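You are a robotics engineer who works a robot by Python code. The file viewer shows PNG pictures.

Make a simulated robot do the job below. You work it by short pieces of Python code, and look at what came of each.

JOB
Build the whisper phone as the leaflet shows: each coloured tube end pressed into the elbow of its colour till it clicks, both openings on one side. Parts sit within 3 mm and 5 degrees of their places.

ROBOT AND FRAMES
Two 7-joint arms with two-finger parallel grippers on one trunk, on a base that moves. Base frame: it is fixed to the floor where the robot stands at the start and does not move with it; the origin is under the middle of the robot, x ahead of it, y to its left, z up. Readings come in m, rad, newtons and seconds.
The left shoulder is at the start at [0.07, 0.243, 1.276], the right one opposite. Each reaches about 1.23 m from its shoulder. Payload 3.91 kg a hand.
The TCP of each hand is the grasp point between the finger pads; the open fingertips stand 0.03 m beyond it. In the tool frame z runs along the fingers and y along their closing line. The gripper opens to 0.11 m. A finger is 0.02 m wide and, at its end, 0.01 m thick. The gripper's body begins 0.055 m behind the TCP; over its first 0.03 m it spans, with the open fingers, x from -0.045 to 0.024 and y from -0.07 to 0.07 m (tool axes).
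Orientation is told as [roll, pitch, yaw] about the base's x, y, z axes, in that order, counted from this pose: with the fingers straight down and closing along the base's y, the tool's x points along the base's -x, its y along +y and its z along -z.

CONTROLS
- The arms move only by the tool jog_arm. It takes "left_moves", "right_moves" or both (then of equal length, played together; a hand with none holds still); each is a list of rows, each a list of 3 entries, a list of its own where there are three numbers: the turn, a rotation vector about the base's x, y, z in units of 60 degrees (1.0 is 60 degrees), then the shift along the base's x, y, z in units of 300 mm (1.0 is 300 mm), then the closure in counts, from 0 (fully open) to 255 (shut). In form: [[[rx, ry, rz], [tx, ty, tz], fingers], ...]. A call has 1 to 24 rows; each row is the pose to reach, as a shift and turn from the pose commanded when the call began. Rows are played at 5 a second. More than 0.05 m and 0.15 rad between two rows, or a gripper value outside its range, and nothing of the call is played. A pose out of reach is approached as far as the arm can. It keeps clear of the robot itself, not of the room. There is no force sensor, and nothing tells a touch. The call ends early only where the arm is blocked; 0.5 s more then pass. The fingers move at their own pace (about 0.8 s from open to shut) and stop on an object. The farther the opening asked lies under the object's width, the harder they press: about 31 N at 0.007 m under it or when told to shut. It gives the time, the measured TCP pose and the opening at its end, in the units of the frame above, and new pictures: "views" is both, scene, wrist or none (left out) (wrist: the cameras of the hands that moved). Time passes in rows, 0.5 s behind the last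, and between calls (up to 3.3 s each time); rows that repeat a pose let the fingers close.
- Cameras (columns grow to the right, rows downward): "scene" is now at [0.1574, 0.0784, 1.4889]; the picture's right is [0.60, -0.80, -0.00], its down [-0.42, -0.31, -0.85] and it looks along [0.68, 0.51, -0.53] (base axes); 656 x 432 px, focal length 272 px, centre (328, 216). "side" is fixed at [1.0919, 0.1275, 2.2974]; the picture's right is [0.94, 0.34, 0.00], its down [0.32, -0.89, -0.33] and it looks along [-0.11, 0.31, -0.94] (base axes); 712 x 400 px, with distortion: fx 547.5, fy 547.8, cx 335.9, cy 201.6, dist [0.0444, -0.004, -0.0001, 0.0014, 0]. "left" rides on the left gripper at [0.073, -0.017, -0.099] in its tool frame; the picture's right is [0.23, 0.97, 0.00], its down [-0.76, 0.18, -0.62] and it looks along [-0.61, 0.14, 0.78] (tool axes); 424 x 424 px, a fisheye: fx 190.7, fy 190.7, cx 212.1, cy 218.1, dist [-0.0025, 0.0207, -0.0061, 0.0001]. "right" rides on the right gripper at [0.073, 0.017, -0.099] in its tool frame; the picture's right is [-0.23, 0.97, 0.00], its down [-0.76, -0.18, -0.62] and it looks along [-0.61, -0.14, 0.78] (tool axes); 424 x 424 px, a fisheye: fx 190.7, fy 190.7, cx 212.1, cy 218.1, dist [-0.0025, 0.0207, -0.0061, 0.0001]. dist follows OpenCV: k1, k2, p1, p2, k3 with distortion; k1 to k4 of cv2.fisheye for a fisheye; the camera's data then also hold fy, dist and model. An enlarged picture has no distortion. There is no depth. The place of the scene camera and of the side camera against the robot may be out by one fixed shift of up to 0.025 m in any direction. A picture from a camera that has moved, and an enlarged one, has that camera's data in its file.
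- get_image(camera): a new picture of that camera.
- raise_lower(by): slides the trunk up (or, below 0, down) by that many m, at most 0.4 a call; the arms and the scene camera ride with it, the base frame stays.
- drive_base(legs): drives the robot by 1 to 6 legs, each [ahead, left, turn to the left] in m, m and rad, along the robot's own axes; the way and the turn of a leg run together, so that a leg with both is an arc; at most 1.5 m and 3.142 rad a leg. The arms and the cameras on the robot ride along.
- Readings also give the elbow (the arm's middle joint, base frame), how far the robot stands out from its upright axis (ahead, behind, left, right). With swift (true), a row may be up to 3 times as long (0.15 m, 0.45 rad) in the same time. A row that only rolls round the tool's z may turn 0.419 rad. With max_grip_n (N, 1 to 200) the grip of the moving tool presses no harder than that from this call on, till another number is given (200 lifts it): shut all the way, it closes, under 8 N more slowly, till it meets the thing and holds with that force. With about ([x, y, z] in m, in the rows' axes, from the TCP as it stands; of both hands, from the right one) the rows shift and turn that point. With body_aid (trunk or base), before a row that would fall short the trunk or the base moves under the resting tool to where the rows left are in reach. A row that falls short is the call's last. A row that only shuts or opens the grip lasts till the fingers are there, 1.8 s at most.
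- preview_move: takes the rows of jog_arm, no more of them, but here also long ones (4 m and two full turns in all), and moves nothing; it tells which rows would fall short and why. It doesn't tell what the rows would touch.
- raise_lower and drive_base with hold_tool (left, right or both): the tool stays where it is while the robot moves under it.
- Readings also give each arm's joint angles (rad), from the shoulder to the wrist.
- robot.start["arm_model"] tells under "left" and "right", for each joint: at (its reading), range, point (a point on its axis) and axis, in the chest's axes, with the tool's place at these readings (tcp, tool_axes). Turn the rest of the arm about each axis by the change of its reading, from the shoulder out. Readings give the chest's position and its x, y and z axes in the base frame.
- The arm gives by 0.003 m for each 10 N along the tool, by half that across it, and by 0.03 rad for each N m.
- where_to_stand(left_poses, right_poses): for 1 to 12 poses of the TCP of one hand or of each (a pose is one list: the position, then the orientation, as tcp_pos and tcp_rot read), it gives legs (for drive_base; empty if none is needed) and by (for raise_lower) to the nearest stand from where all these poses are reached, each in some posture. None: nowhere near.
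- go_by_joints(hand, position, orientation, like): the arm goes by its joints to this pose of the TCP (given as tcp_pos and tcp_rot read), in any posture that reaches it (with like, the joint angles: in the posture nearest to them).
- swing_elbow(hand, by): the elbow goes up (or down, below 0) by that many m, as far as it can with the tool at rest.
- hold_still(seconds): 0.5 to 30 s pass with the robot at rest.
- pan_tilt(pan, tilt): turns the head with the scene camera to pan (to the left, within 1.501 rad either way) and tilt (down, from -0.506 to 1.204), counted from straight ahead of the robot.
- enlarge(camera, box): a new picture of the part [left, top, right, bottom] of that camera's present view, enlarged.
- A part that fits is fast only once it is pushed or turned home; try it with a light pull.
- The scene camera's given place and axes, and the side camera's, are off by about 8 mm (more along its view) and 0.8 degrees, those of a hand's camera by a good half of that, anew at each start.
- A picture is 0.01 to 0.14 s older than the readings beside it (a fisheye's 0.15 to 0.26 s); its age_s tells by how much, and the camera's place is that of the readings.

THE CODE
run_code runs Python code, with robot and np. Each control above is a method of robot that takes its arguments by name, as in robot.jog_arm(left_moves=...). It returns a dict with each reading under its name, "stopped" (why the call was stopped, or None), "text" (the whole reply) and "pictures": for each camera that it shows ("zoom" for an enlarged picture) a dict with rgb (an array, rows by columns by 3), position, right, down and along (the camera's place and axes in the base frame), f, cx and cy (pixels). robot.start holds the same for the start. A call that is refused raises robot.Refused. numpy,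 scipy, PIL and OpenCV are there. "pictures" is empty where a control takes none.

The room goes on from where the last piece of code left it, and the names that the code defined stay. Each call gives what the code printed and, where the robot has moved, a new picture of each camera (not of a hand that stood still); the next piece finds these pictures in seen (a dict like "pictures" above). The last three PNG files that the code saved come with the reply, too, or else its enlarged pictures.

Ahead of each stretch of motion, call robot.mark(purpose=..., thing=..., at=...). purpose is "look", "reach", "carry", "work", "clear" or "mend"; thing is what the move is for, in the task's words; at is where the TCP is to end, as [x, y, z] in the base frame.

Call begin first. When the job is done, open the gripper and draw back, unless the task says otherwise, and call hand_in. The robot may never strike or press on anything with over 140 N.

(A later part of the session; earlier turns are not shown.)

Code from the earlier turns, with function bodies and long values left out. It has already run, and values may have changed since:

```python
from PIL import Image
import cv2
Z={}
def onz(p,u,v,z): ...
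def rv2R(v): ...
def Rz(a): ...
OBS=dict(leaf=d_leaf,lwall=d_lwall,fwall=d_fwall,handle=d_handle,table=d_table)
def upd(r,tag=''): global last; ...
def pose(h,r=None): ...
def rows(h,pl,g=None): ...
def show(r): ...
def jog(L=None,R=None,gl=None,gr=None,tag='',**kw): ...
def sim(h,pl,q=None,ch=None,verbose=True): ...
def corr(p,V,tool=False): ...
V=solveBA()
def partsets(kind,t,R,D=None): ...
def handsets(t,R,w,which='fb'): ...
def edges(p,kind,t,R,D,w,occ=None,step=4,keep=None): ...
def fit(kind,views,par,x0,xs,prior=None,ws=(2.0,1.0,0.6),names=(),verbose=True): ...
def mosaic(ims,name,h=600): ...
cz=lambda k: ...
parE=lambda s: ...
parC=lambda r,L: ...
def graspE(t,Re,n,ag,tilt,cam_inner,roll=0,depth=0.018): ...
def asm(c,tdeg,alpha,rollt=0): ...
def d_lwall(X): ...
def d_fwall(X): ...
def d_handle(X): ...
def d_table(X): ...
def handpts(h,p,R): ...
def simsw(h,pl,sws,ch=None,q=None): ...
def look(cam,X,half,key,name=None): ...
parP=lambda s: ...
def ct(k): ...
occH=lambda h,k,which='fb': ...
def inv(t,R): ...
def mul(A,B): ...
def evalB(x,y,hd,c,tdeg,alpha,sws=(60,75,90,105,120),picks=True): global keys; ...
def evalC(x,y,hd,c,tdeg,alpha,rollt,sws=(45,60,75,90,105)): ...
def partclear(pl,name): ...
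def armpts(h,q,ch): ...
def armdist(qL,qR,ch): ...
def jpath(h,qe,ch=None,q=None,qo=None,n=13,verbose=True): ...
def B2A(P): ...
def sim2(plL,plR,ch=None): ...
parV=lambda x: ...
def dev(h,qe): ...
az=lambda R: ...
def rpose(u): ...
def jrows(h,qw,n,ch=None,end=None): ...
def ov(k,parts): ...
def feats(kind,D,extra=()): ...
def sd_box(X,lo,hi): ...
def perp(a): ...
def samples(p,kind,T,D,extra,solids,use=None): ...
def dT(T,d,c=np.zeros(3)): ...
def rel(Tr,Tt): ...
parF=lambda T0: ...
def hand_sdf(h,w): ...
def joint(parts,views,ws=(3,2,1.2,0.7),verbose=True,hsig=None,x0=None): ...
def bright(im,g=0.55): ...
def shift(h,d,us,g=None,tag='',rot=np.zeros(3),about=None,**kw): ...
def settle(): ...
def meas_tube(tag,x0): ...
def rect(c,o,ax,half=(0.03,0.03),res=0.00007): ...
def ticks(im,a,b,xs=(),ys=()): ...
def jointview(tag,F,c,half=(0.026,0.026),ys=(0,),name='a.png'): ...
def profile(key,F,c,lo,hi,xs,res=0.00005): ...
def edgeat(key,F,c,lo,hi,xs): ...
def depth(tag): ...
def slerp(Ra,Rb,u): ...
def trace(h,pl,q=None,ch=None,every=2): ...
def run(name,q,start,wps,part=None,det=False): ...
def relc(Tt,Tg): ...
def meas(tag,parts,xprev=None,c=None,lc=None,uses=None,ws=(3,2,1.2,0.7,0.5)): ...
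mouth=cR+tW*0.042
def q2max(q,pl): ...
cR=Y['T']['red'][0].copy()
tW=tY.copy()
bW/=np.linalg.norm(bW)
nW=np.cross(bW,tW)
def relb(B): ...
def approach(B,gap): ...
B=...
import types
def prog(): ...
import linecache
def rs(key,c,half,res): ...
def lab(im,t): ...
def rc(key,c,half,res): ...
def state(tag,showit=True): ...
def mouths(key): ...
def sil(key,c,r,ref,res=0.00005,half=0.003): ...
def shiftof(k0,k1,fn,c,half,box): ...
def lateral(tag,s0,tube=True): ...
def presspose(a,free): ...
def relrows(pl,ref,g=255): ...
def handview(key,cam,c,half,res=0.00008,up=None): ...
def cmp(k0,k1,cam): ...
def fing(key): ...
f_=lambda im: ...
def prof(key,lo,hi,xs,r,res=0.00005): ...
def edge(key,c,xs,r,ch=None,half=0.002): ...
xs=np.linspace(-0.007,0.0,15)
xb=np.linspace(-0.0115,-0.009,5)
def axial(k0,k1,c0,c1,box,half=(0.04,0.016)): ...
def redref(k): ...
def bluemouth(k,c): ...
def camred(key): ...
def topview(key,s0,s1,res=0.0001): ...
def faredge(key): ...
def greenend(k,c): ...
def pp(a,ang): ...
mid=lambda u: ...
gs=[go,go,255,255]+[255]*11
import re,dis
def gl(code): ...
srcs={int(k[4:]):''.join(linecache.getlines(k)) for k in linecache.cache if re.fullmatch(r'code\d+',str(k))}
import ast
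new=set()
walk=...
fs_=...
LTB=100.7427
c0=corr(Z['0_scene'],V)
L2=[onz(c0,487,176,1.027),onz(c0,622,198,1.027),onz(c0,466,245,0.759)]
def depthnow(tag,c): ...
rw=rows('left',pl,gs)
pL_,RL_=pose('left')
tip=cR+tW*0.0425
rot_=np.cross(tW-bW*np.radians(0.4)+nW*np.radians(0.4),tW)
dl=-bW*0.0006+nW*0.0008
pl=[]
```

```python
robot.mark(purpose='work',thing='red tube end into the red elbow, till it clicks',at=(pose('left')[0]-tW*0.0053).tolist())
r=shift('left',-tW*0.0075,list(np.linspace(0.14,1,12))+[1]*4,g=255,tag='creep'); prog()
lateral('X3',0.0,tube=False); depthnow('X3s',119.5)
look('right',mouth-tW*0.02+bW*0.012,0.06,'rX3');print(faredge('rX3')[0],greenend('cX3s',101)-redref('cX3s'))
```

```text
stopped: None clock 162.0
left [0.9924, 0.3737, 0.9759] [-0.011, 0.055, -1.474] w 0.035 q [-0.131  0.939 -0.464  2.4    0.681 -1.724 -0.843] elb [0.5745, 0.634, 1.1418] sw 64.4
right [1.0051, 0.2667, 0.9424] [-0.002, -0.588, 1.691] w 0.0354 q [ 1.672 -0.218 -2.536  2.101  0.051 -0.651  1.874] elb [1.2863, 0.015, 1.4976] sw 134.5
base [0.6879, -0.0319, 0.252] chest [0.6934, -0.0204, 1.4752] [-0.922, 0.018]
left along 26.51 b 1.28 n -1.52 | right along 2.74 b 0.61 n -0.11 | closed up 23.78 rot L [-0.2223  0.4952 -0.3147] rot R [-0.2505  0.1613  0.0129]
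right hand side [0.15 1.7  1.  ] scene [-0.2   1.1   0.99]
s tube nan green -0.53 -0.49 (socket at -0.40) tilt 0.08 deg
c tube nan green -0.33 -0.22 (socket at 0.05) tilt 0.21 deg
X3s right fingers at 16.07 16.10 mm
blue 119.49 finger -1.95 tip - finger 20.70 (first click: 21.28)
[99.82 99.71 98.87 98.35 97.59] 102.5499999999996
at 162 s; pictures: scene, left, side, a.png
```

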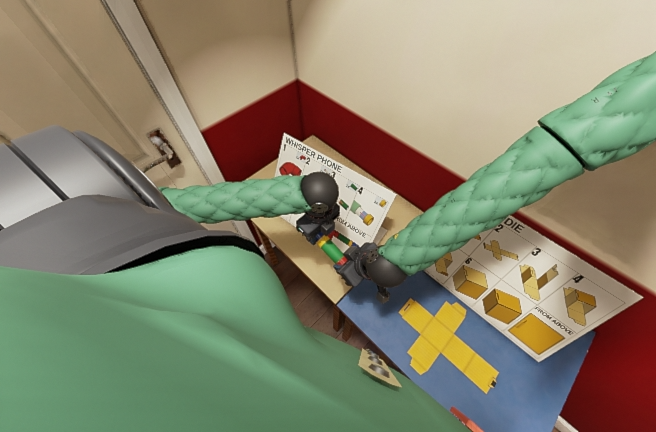

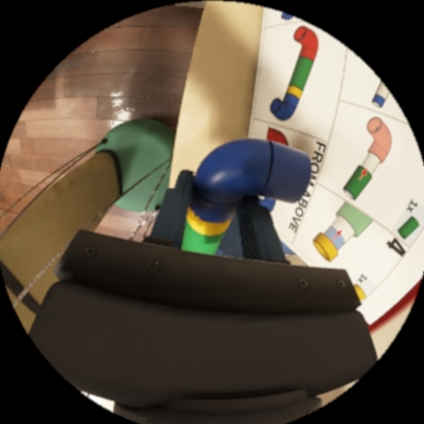

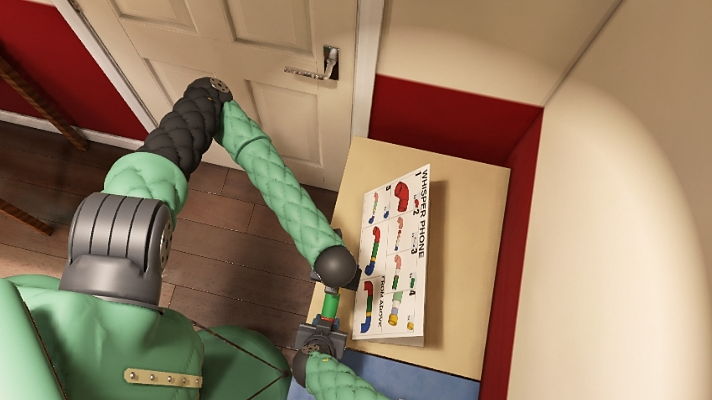

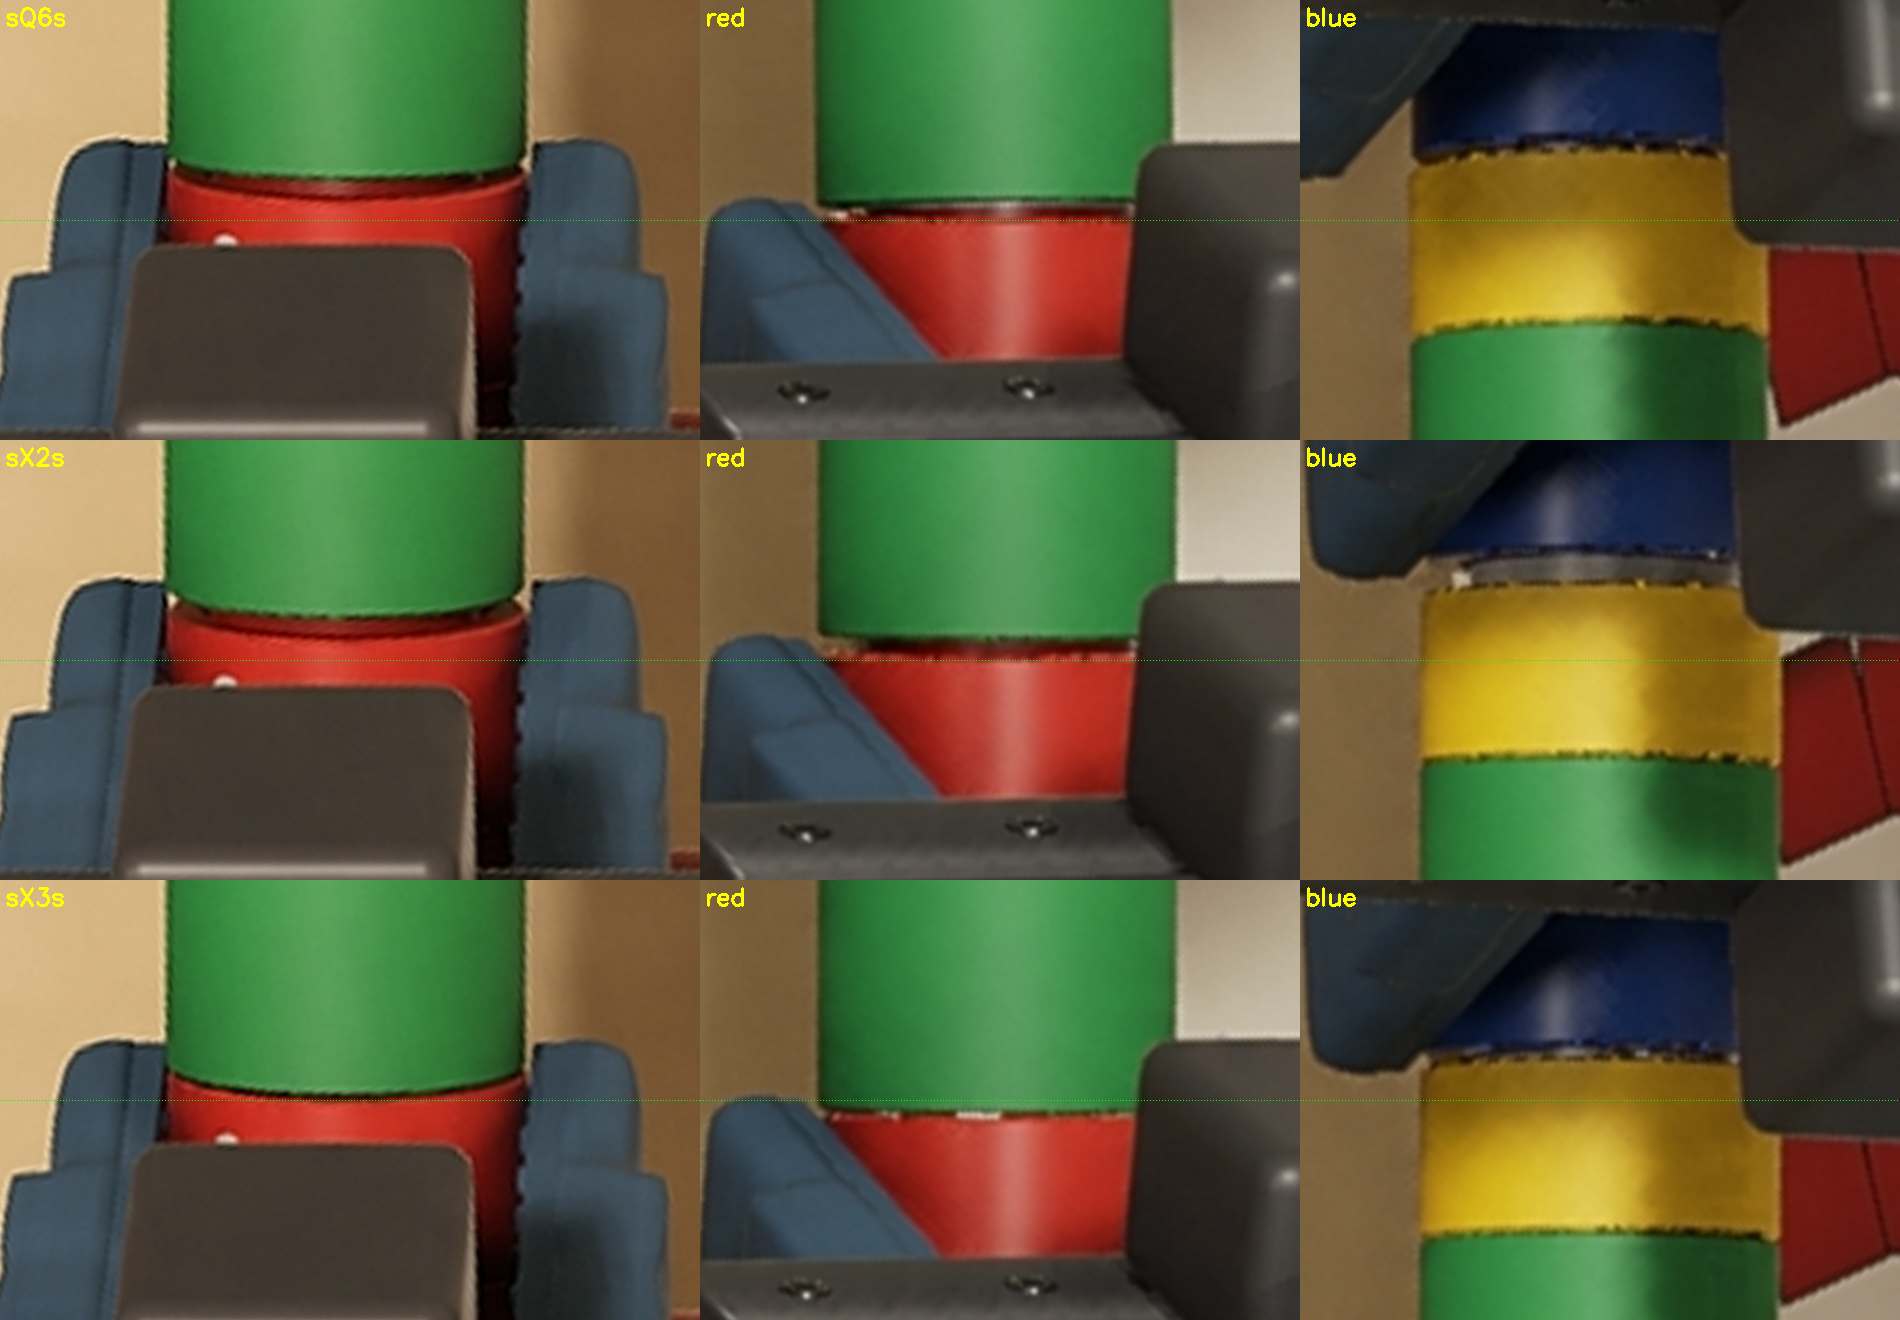

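```python
import inspect, linecache
print(LTB)
look('side',cR+tW*0.082,0.07,'sZ0');look('scene',cR+tW*0.082,0.06,'cZ0');look('left',cR+tW*0.11,0.04,'lZ0');look('right',cR+tW*0.06,0.04,'rZ0')
Image.fromarray(rc('cZ0',cR+tW*0.082,(0.06,0.03),0.0001)).save('a.png')
Image.fromarray(rs('sZ0',cR+tW*0.082,(0.06,0.03),0.0001)).save('b.png')
mosaic([Z['lZ0']['rgb'],Z['rZ0']['rgb']],'c.png',700)
```

```text
100.7427
at 162 s; pictures: a.png, b.png, c.png
```

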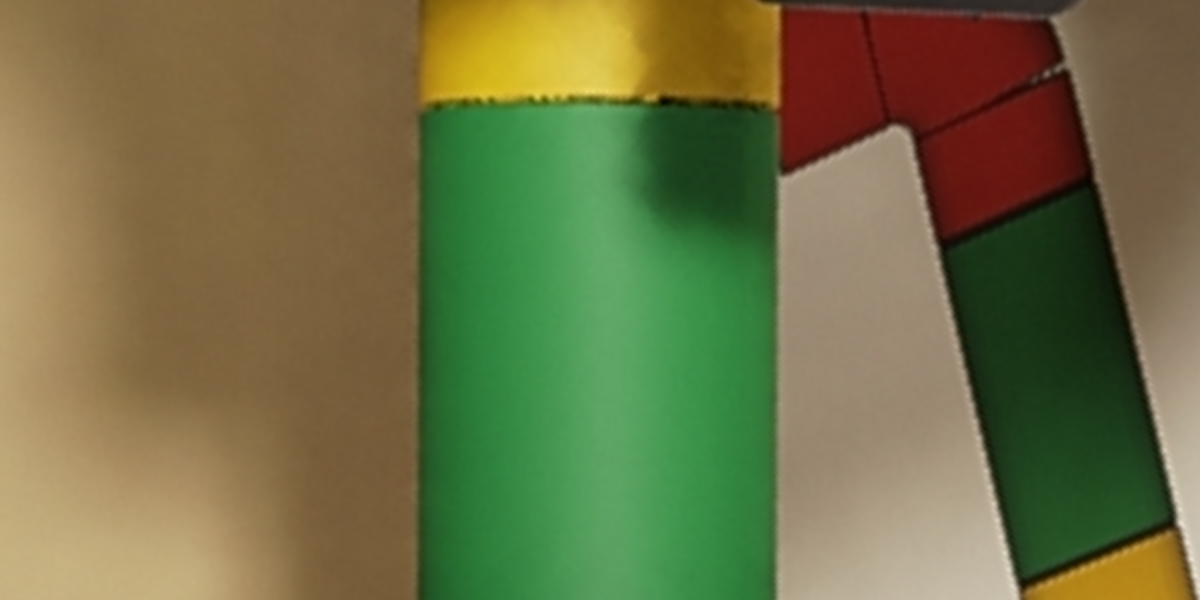

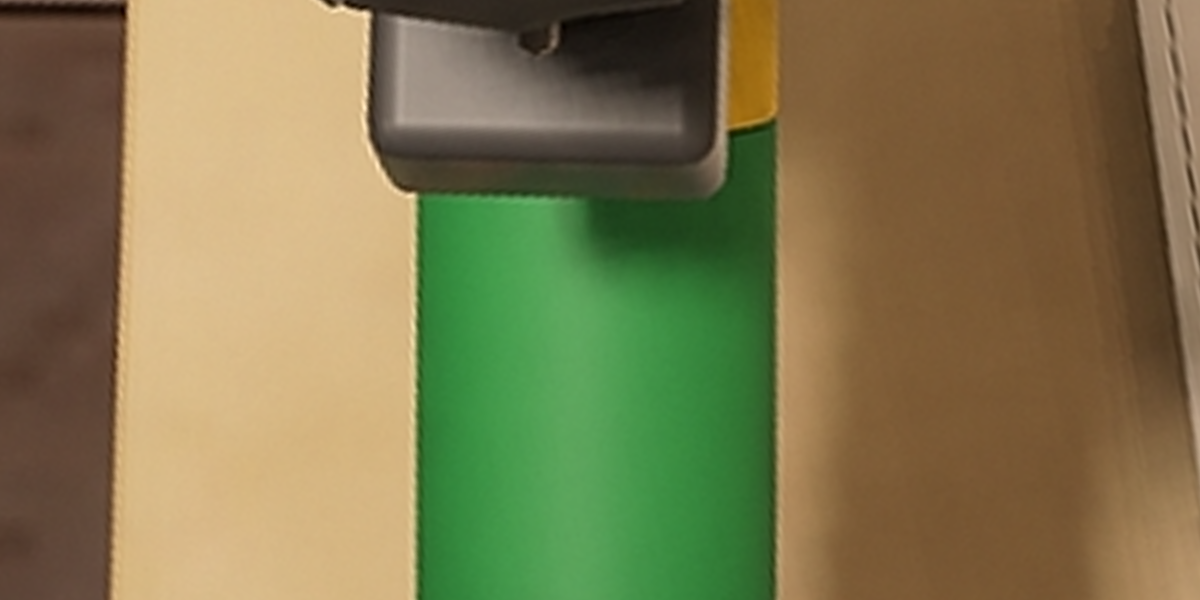

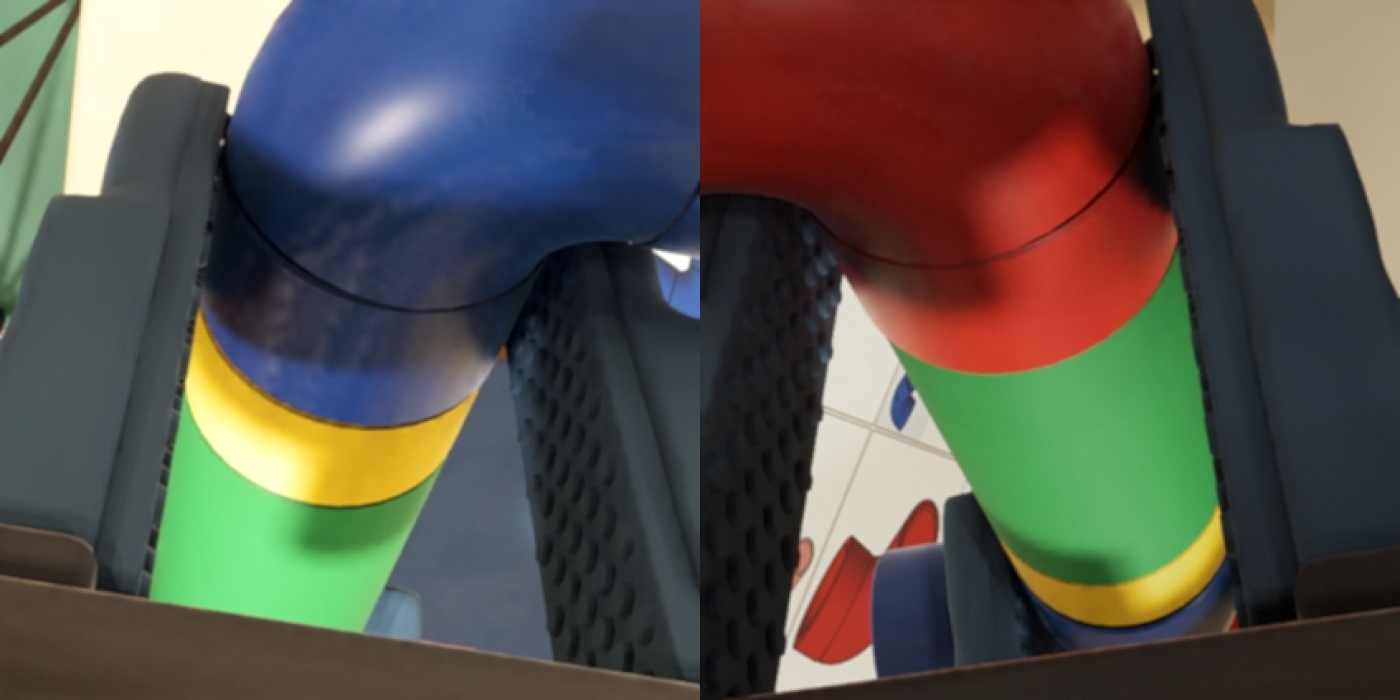

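```python
a=rc('cZ0',cR+tW*0.082,(0.024,0.062),0.0001); print(a.shape)
Image.fromarray(np.rot90(a,-1)).save('a.png')
s,p=profile('cZ0',B,cR,0.025,0.135,[(x,0.018) for x in np.linspace(-0.003,0.006,13)],res=0.00005)
img=np.full((520,1500,3),255,np.uint8)
for k,(lo,hi) in enumerate([(0.034,0.046),(0.097,0.109),(0.113,0.125)]):
    m=(s>=lo)&(s<hi)
    for ch,col in enumerate([(255,0,0),(0,160,0),(0,0,255)]):
        pts=np.c_[k*500+10+(s[m]-lo)/(hi-lo)*480,500-p[m,ch]*2].astype(np.int32); cv2.polylines(img,[pts],False,col,1)
    for t in range(13):
        cv2.line(img,(k*500+10+t*40,500),(k*500+10+t*40,490),(0,0,0),1); cv2.putText(img,str(int(round(lo*1e3))+t),(k*500+t*40,515),0,0.35,(0,0,0),1)
Image.fromarray(img).save('b.png')
Image.fromarray(Z['cZ0']['rgb']).resize((1312,864)).save('c.png')
```

```text
(1240, 480, 3)
at 162 s; pictures: a.png, b.png, c.png
```

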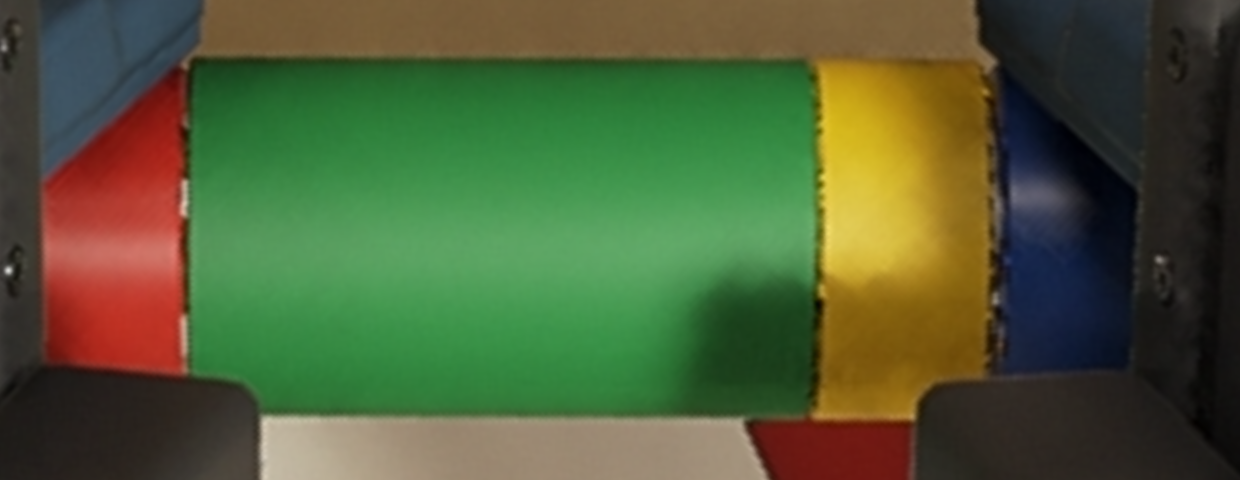

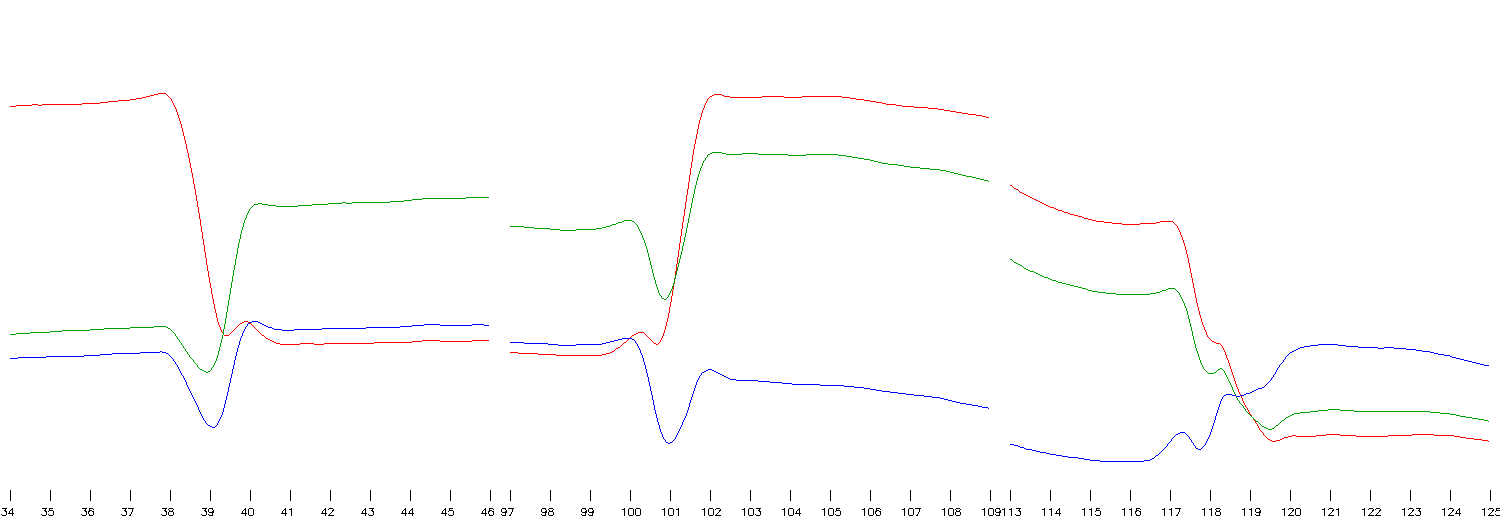

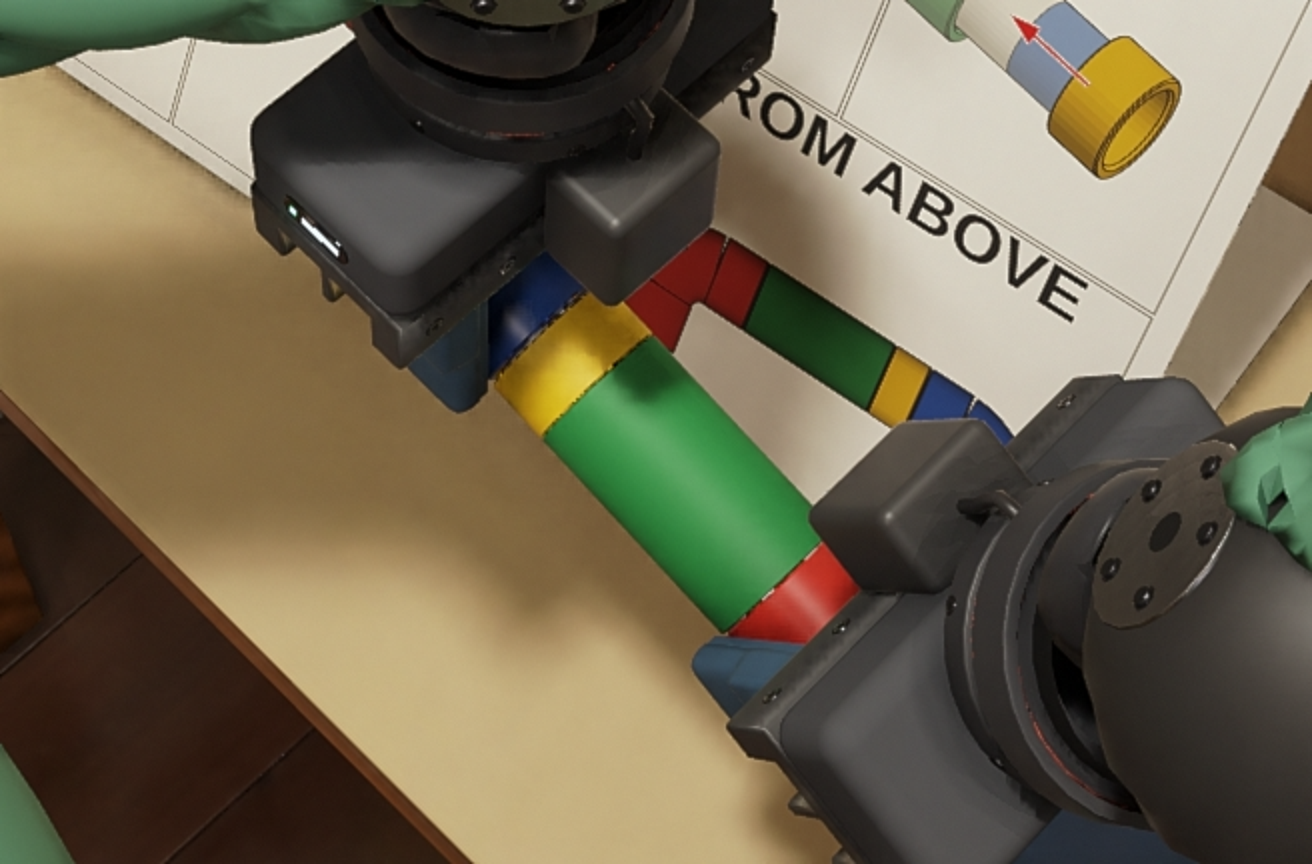

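```python
L1=144.138-44.172
for k,c in (('cd1',120),('cd2',117.5),('cd3',122.5),('cG1',121.5),('cB2',121.5)):
    print(k,'tip - finger %.2f'%(edge(k,c,xb,0.01335,half=0.003)-L1-redref(k)), 'finger %.2f'%redref(k))
for k,c in (('cB4',117),('cB5',119),('cM0',125),('cM1',121.7),('cM2',119.4),('cM4',115.6),('cN4s',118.3),('cN6s',115.6),('cN7s',121.4),('cN8s',122.1),('cP2s',116.2),('cP3s',121.2),('cP4s',122.3),('cQ1s',121.5),('cX3s',119.5)):
    try:
        b=bluemouth(k,c);print(k,'blue %.2f finger %.2f  tip - finger %.2f'%(b,redref(k),b-LTB-redref(k)))
    except Exception as e: print(k,e)
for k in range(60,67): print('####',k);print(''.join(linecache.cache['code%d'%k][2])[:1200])
```

```text
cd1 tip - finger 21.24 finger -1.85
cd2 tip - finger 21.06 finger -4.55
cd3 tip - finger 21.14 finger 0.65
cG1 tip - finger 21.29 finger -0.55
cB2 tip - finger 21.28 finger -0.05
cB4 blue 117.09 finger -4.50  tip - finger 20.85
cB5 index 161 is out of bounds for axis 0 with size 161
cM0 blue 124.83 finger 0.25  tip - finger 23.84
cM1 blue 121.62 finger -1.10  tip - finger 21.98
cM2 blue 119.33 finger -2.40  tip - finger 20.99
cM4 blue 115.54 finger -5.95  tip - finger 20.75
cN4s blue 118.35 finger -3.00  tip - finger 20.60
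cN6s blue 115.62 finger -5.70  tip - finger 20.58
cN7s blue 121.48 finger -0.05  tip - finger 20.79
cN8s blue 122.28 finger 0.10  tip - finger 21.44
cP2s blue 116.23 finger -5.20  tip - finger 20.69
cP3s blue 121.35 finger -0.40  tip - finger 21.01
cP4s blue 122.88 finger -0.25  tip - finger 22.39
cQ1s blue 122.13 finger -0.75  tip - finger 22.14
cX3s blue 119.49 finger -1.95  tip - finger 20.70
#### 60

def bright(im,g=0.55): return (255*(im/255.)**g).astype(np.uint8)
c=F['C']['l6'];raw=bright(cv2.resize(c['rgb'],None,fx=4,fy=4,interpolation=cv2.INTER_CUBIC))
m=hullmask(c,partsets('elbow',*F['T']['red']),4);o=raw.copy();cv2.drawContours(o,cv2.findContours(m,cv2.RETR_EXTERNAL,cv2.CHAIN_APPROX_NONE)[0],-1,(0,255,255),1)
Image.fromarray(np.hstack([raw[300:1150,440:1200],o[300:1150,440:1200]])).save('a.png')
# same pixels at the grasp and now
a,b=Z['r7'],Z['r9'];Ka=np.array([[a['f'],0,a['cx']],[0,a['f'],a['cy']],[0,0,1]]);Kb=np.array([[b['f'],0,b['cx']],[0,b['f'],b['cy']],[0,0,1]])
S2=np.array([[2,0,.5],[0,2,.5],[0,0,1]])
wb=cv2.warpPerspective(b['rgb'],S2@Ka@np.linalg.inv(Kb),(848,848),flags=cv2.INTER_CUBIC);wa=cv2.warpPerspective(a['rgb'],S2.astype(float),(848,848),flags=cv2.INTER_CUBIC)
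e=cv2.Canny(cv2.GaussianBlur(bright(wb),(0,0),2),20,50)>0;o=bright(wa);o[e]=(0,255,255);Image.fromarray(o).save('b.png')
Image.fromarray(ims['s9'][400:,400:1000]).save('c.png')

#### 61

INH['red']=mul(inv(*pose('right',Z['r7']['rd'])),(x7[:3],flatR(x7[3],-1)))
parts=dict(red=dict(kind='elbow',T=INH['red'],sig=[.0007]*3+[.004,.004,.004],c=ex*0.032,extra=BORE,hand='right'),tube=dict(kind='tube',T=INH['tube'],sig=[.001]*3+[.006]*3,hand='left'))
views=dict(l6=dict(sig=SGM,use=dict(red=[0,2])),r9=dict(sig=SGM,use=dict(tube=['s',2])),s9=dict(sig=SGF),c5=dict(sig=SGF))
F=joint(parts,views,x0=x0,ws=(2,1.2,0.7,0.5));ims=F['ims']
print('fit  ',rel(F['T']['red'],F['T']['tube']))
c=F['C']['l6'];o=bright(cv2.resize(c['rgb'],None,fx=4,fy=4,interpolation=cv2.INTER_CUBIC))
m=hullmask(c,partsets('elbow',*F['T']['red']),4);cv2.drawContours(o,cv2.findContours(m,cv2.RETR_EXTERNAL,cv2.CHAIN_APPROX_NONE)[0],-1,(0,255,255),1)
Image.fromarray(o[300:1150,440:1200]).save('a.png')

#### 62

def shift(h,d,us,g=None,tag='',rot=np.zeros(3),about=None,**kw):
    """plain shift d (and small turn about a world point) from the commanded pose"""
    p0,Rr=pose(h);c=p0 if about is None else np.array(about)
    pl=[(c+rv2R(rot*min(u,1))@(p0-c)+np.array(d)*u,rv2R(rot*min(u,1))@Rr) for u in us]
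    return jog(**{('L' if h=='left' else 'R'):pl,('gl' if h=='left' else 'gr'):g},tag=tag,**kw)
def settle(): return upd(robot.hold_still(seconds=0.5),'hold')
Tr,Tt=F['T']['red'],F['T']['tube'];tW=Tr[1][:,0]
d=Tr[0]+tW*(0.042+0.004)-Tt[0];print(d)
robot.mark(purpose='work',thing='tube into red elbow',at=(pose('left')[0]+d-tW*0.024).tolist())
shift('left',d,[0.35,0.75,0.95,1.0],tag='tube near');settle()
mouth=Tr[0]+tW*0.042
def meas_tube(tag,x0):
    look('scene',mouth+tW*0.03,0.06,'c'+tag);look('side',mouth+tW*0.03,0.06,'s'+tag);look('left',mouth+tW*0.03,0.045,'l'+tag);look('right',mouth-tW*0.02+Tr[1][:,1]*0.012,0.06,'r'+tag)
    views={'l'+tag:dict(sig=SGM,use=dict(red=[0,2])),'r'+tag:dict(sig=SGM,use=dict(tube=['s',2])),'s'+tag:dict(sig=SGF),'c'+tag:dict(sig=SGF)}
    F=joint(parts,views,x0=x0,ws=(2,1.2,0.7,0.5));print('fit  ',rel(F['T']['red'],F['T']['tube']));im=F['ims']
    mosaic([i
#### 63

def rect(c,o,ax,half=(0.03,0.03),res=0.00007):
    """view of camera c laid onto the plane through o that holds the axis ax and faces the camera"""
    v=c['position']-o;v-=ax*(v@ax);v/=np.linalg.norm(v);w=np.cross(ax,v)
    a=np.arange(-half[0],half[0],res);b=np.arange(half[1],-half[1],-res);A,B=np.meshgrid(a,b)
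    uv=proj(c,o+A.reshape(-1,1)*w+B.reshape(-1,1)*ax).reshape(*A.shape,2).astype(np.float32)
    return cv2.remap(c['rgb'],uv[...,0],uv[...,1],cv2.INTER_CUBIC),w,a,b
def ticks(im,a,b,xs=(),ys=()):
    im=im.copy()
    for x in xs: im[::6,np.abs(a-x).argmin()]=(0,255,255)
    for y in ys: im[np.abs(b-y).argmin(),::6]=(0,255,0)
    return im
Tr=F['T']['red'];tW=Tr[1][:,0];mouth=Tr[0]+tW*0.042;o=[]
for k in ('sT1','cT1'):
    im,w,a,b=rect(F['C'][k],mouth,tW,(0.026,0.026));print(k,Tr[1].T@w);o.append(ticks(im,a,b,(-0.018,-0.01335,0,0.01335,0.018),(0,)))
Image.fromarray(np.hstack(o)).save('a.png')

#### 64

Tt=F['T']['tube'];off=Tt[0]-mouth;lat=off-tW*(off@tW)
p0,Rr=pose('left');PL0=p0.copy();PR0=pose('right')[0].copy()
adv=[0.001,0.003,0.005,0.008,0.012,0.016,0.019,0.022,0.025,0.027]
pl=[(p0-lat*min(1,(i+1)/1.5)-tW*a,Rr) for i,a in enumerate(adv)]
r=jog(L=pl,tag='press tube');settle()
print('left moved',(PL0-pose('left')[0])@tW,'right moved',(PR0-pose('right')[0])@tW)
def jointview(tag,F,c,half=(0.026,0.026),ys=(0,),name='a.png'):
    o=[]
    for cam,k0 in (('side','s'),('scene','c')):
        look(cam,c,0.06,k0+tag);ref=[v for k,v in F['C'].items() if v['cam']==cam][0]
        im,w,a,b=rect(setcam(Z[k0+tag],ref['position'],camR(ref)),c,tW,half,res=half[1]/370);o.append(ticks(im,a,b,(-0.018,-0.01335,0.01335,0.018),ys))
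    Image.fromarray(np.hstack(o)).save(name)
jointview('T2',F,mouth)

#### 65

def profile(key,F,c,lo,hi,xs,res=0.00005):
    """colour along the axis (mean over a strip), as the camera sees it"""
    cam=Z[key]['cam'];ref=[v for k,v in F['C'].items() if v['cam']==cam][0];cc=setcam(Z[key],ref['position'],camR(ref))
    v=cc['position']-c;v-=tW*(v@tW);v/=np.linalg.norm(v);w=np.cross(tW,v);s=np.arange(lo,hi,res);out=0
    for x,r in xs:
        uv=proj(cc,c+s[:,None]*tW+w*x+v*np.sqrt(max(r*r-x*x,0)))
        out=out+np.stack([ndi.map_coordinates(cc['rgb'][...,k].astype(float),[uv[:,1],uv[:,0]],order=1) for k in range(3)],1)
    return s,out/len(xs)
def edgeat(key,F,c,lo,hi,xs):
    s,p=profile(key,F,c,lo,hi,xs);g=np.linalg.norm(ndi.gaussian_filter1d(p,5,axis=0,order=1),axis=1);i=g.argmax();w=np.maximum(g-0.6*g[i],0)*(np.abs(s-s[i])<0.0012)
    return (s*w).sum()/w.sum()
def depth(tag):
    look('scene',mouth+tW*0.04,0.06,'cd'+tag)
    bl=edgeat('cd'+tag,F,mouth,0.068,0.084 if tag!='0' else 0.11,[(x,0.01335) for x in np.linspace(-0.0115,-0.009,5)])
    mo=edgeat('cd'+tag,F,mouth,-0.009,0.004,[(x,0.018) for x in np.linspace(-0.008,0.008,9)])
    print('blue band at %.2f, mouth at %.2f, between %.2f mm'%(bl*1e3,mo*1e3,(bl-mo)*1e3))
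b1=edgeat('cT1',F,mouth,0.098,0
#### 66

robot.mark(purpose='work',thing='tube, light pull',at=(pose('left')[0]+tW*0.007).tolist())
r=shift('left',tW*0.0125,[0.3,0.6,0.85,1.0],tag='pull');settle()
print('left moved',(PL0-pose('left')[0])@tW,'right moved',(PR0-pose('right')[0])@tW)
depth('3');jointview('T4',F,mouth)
at 162 s; pictures: none, as the robot has not moved
```

```python
pL_,RL_=pose('left');pR_=pose('right')[0]
pl=[presspose(a_,0.0) for a_ in (0.002,0.0045,0.007,0.0095,0.0115,0.0115,0.0115)]
print(np.round([r_[0]+r_[1] for r_ in rows('left',pl,255)],4))
robot.mark(purpose='work',thing='red tube end into the red elbow, till it clicks',at=(pL_-tW*0.006).tolist())
r=jog(L=pl,gl=255,tag='press X'); prog()
CMD5=pl[-1]
lateral('X4',0.0,tube=False); depthnow('X4s',114)
look('right',mouth-tW*0.02+bW*0.012,0.06,'rX4');print(faredge('rX4')[0],greenend('cX4s',95.5)-redref('cX4s'))
```

```text
[[-0.0029 -0.0003 -0.      0.0007 -0.0062 -0.0025]
 [-0.0066 -0.0008 -0.      0.0016 -0.0139 -0.0056]
 [-0.0103 -0.0012 -0.      0.0025 -0.0216 -0.0087]
 [-0.014  -0.0016 -0.      0.0034 -0.0293 -0.0117]
 [-0.0169 -0.0019 -0.      0.0041 -0.0355 -0.0142]
 [-0.0169 -0.0019 -0.      0.0041 -0.0355 -0.0142]
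 [-0.0169 -0.0019 -0.      0.0041 -0.0355 -0.0142]]
stopped: None clock 163.7
left [0.9948, 0.3679, 0.9722] [-0.005, 0.054, -1.47] w 0.0351 q [-0.124  0.927 -0.476  2.396  0.668 -1.728 -0.838] elb [0.5747, 0.6302, 1.1363] sw 63.5
right [1.0063, 0.2614, 0.9408] [-0.002, -0.573, 1.685] w 0.0354 q [ 1.677 -0.22  -2.543  2.107  0.063 -0.649  1.876] elb [1.2858, 0.0186, 1.5018] sw 135.2
base [0.6879, -0.0319, 0.252] chest [0.6933, -0.0203, 1.4752] [-0.922, 0.018]
left along 33.37 b 3.00 n -3.30 | right along 8.37 b 1.20 n -0.06 | closed up 25.01 rot L [-0.2454  0.1474 -0.105 ] rot R [-1.1036  0.0617 -0.3323]
right hand side [0.2  7.3  0.99] scene [0.25 6.8  0.99]
s tube nan green -0.17 0.18 (socket at -0.35) tilt 0.72 deg
c tube nan green 0.29 0.58 (socket at 0.50) tilt 0.59 deg
X4s right fingers at 21.68 21.91 mm
blue 113.95 finger -7.45 tip - finger 20.66 (first click: 21.28)
[99.73 99.91 99.4  98.87 98.53] 102.79999999999956
at 164 s; pictures: scene, right, left, side, a.png
```

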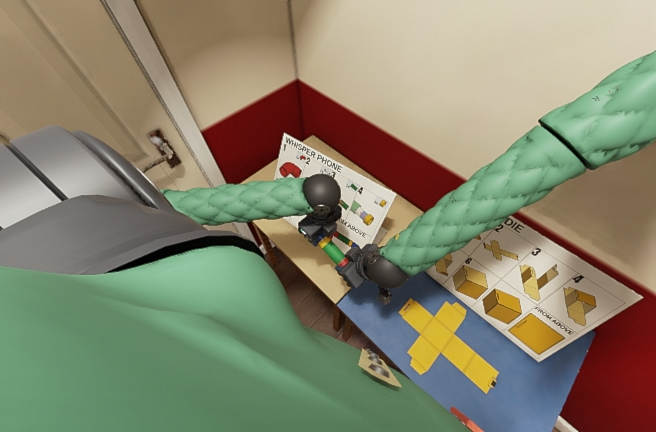

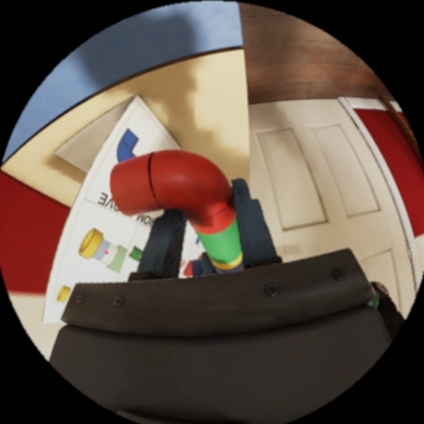

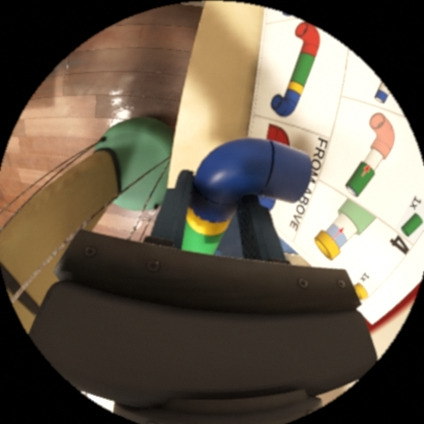

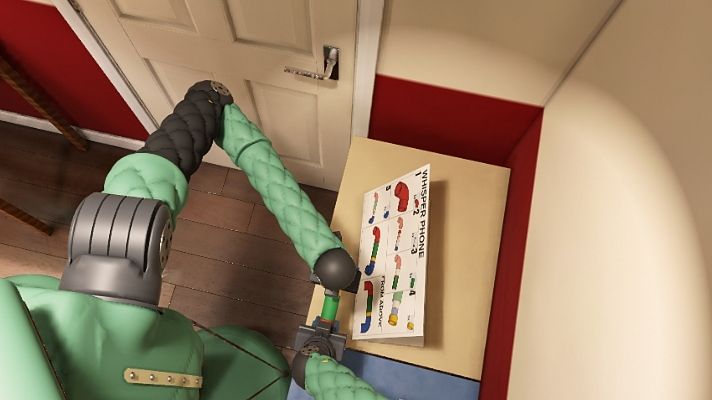

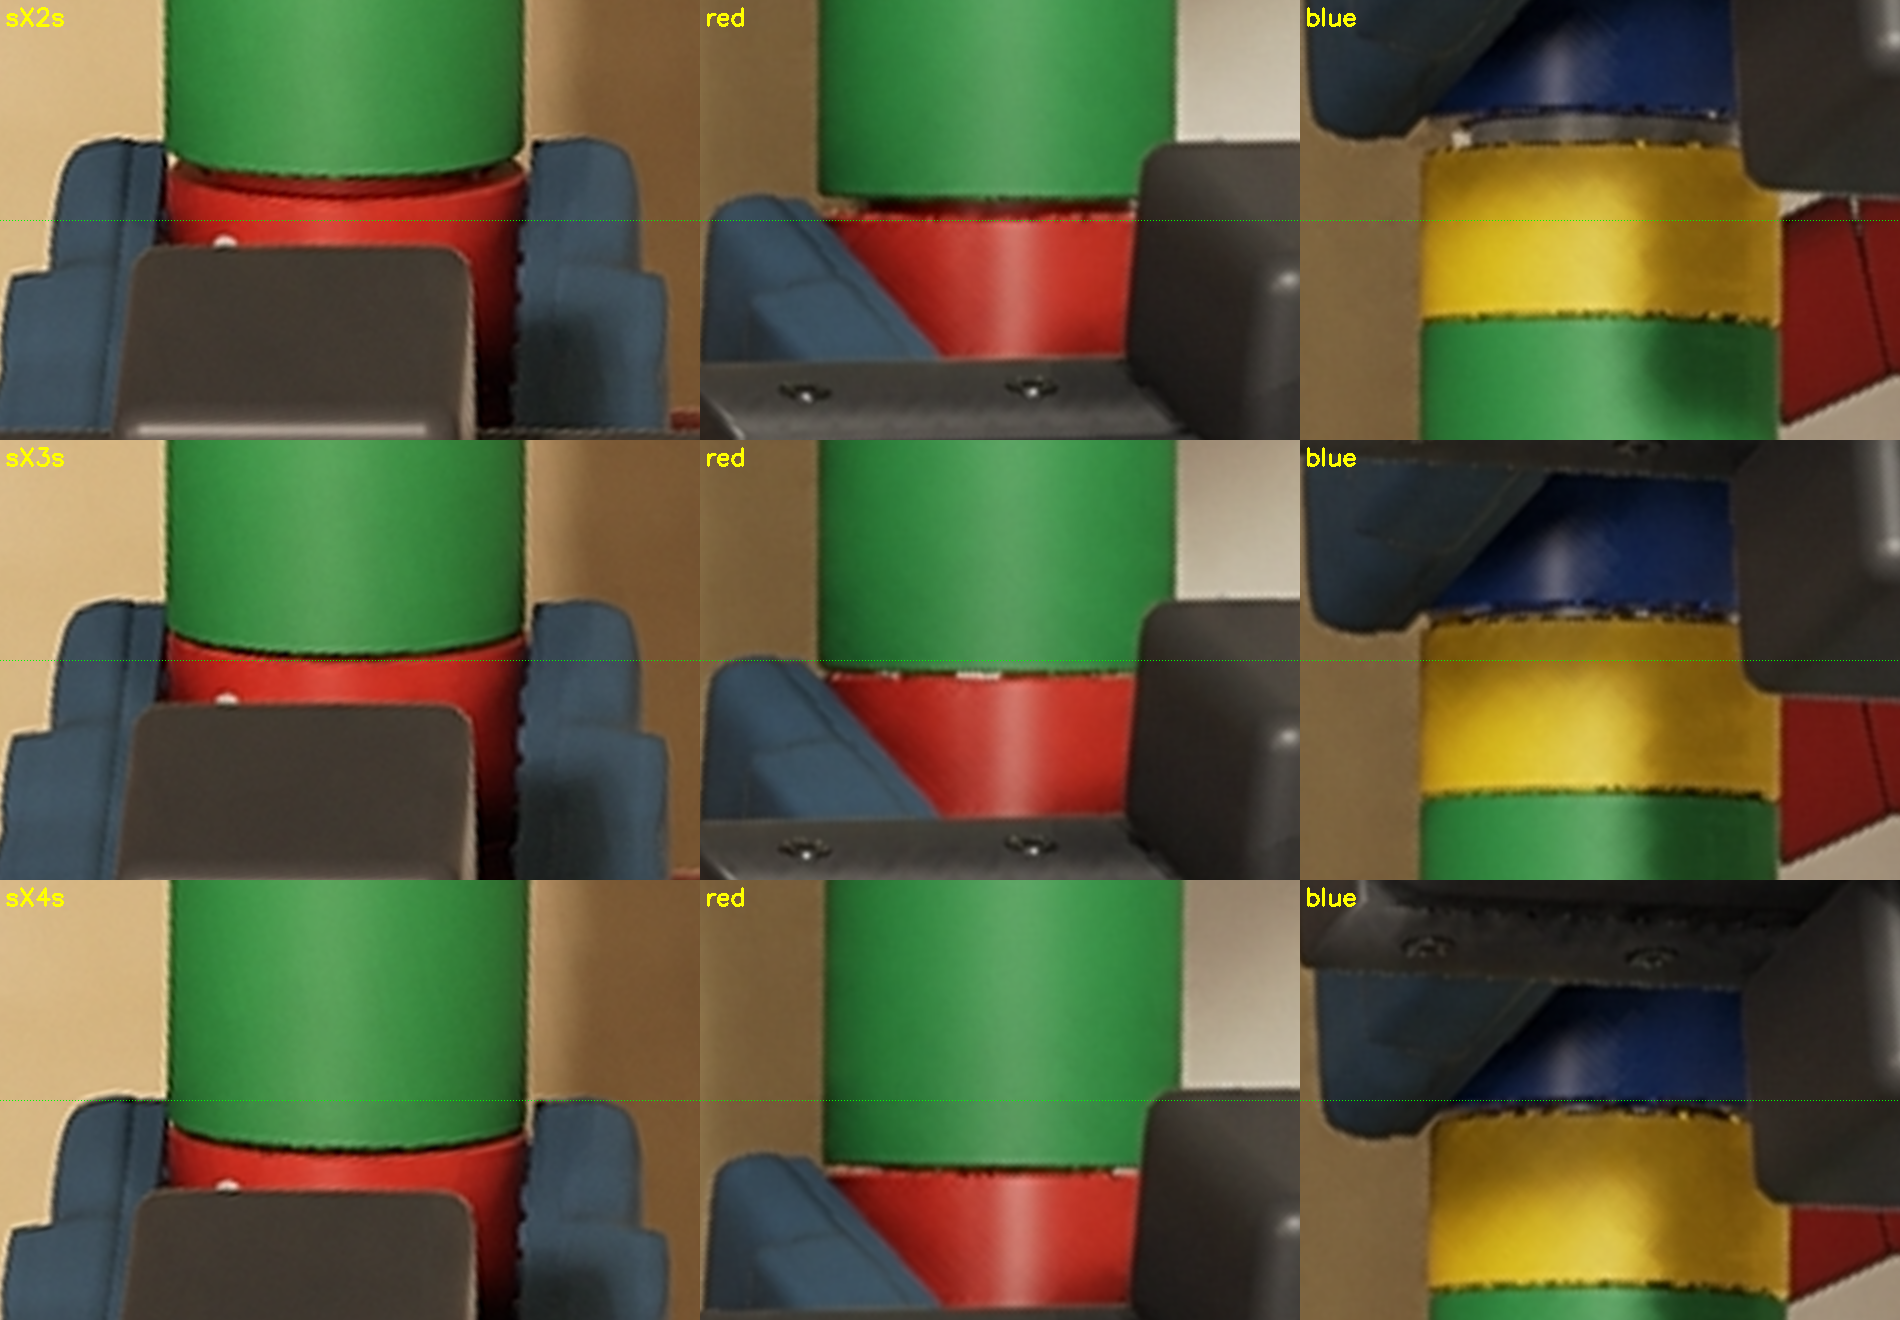

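```python
pl=[presspose(a_,0.0) for a_ in (0.009,0.0055,0.002)]
pl+=[(pL_+tW*a_,RL_) for a_ in (0.001,0.003,0.0037)]
robot.mark(purpose='work',thing='ease off the press',at=(pose('left')[0]+tW*0.0076).tolist())
r=robot.jog_arm(left_moves=relrows(pl,CMD5)); upd(r,'ease X'); show(r); prog()
lateral('X5',0.0,tube=False); depthnow('X5s',121.3)
look('right',mouth-tW*0.02+bW*0.012,0.06,'rX5');print(faredge('rX5')[0],greenend('cX5s',103)-redref('cX5s'))
```

```text
stopped: None clock 164.9
left [0.9937, 0.3748, 0.9756] [-0.002, 0.052, -1.472] w 0.0351 q [-0.141  0.937 -0.454  2.396  0.675 -1.716 -0.85 ] elb [0.5743, 0.6336, 1.1435] sw 64.4
right [1.0051, 0.2688, 0.9429] [-0.002, -0.591, 1.693] w 0.0354 q [ 1.669 -0.218 -2.534  2.098  0.045 -0.651  1.874] elb [1.2858, 0.02, 1.4998] sw 134.3
base [0.6879, -0.0319, 0.252] chest [0.6922, -0.0208, 1.4777] [-0.922, 0.018]
left along 25.70 b 2.69 n -2.09 | right along 0.60 b 0.85 n -0.24 | closed up 25.10 rot L [-0.342  -0.0346 -0.2292] rot R [-0.0801  0.1818  0.1278]
right hand side [-0.2 -0.1  1. ] scene [-0.8  -0.55  0.99]
s tube nan green -0.65 -0.25 (socket at -0.75) tilt 0.81 deg
c tube nan green -0.81 -0.51 (socket at -0.55) tilt 0.60 deg
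X5s right fingers at 14.29 14.22 mm
blue 121.40 finger -0.25 tip - finger 20.91 (first click: 21.28)
[97.64 97.99 97.91 97.5  97.33] 102.99999999999959
at 165 s; pictures: scene, right, left, side, a.png
```

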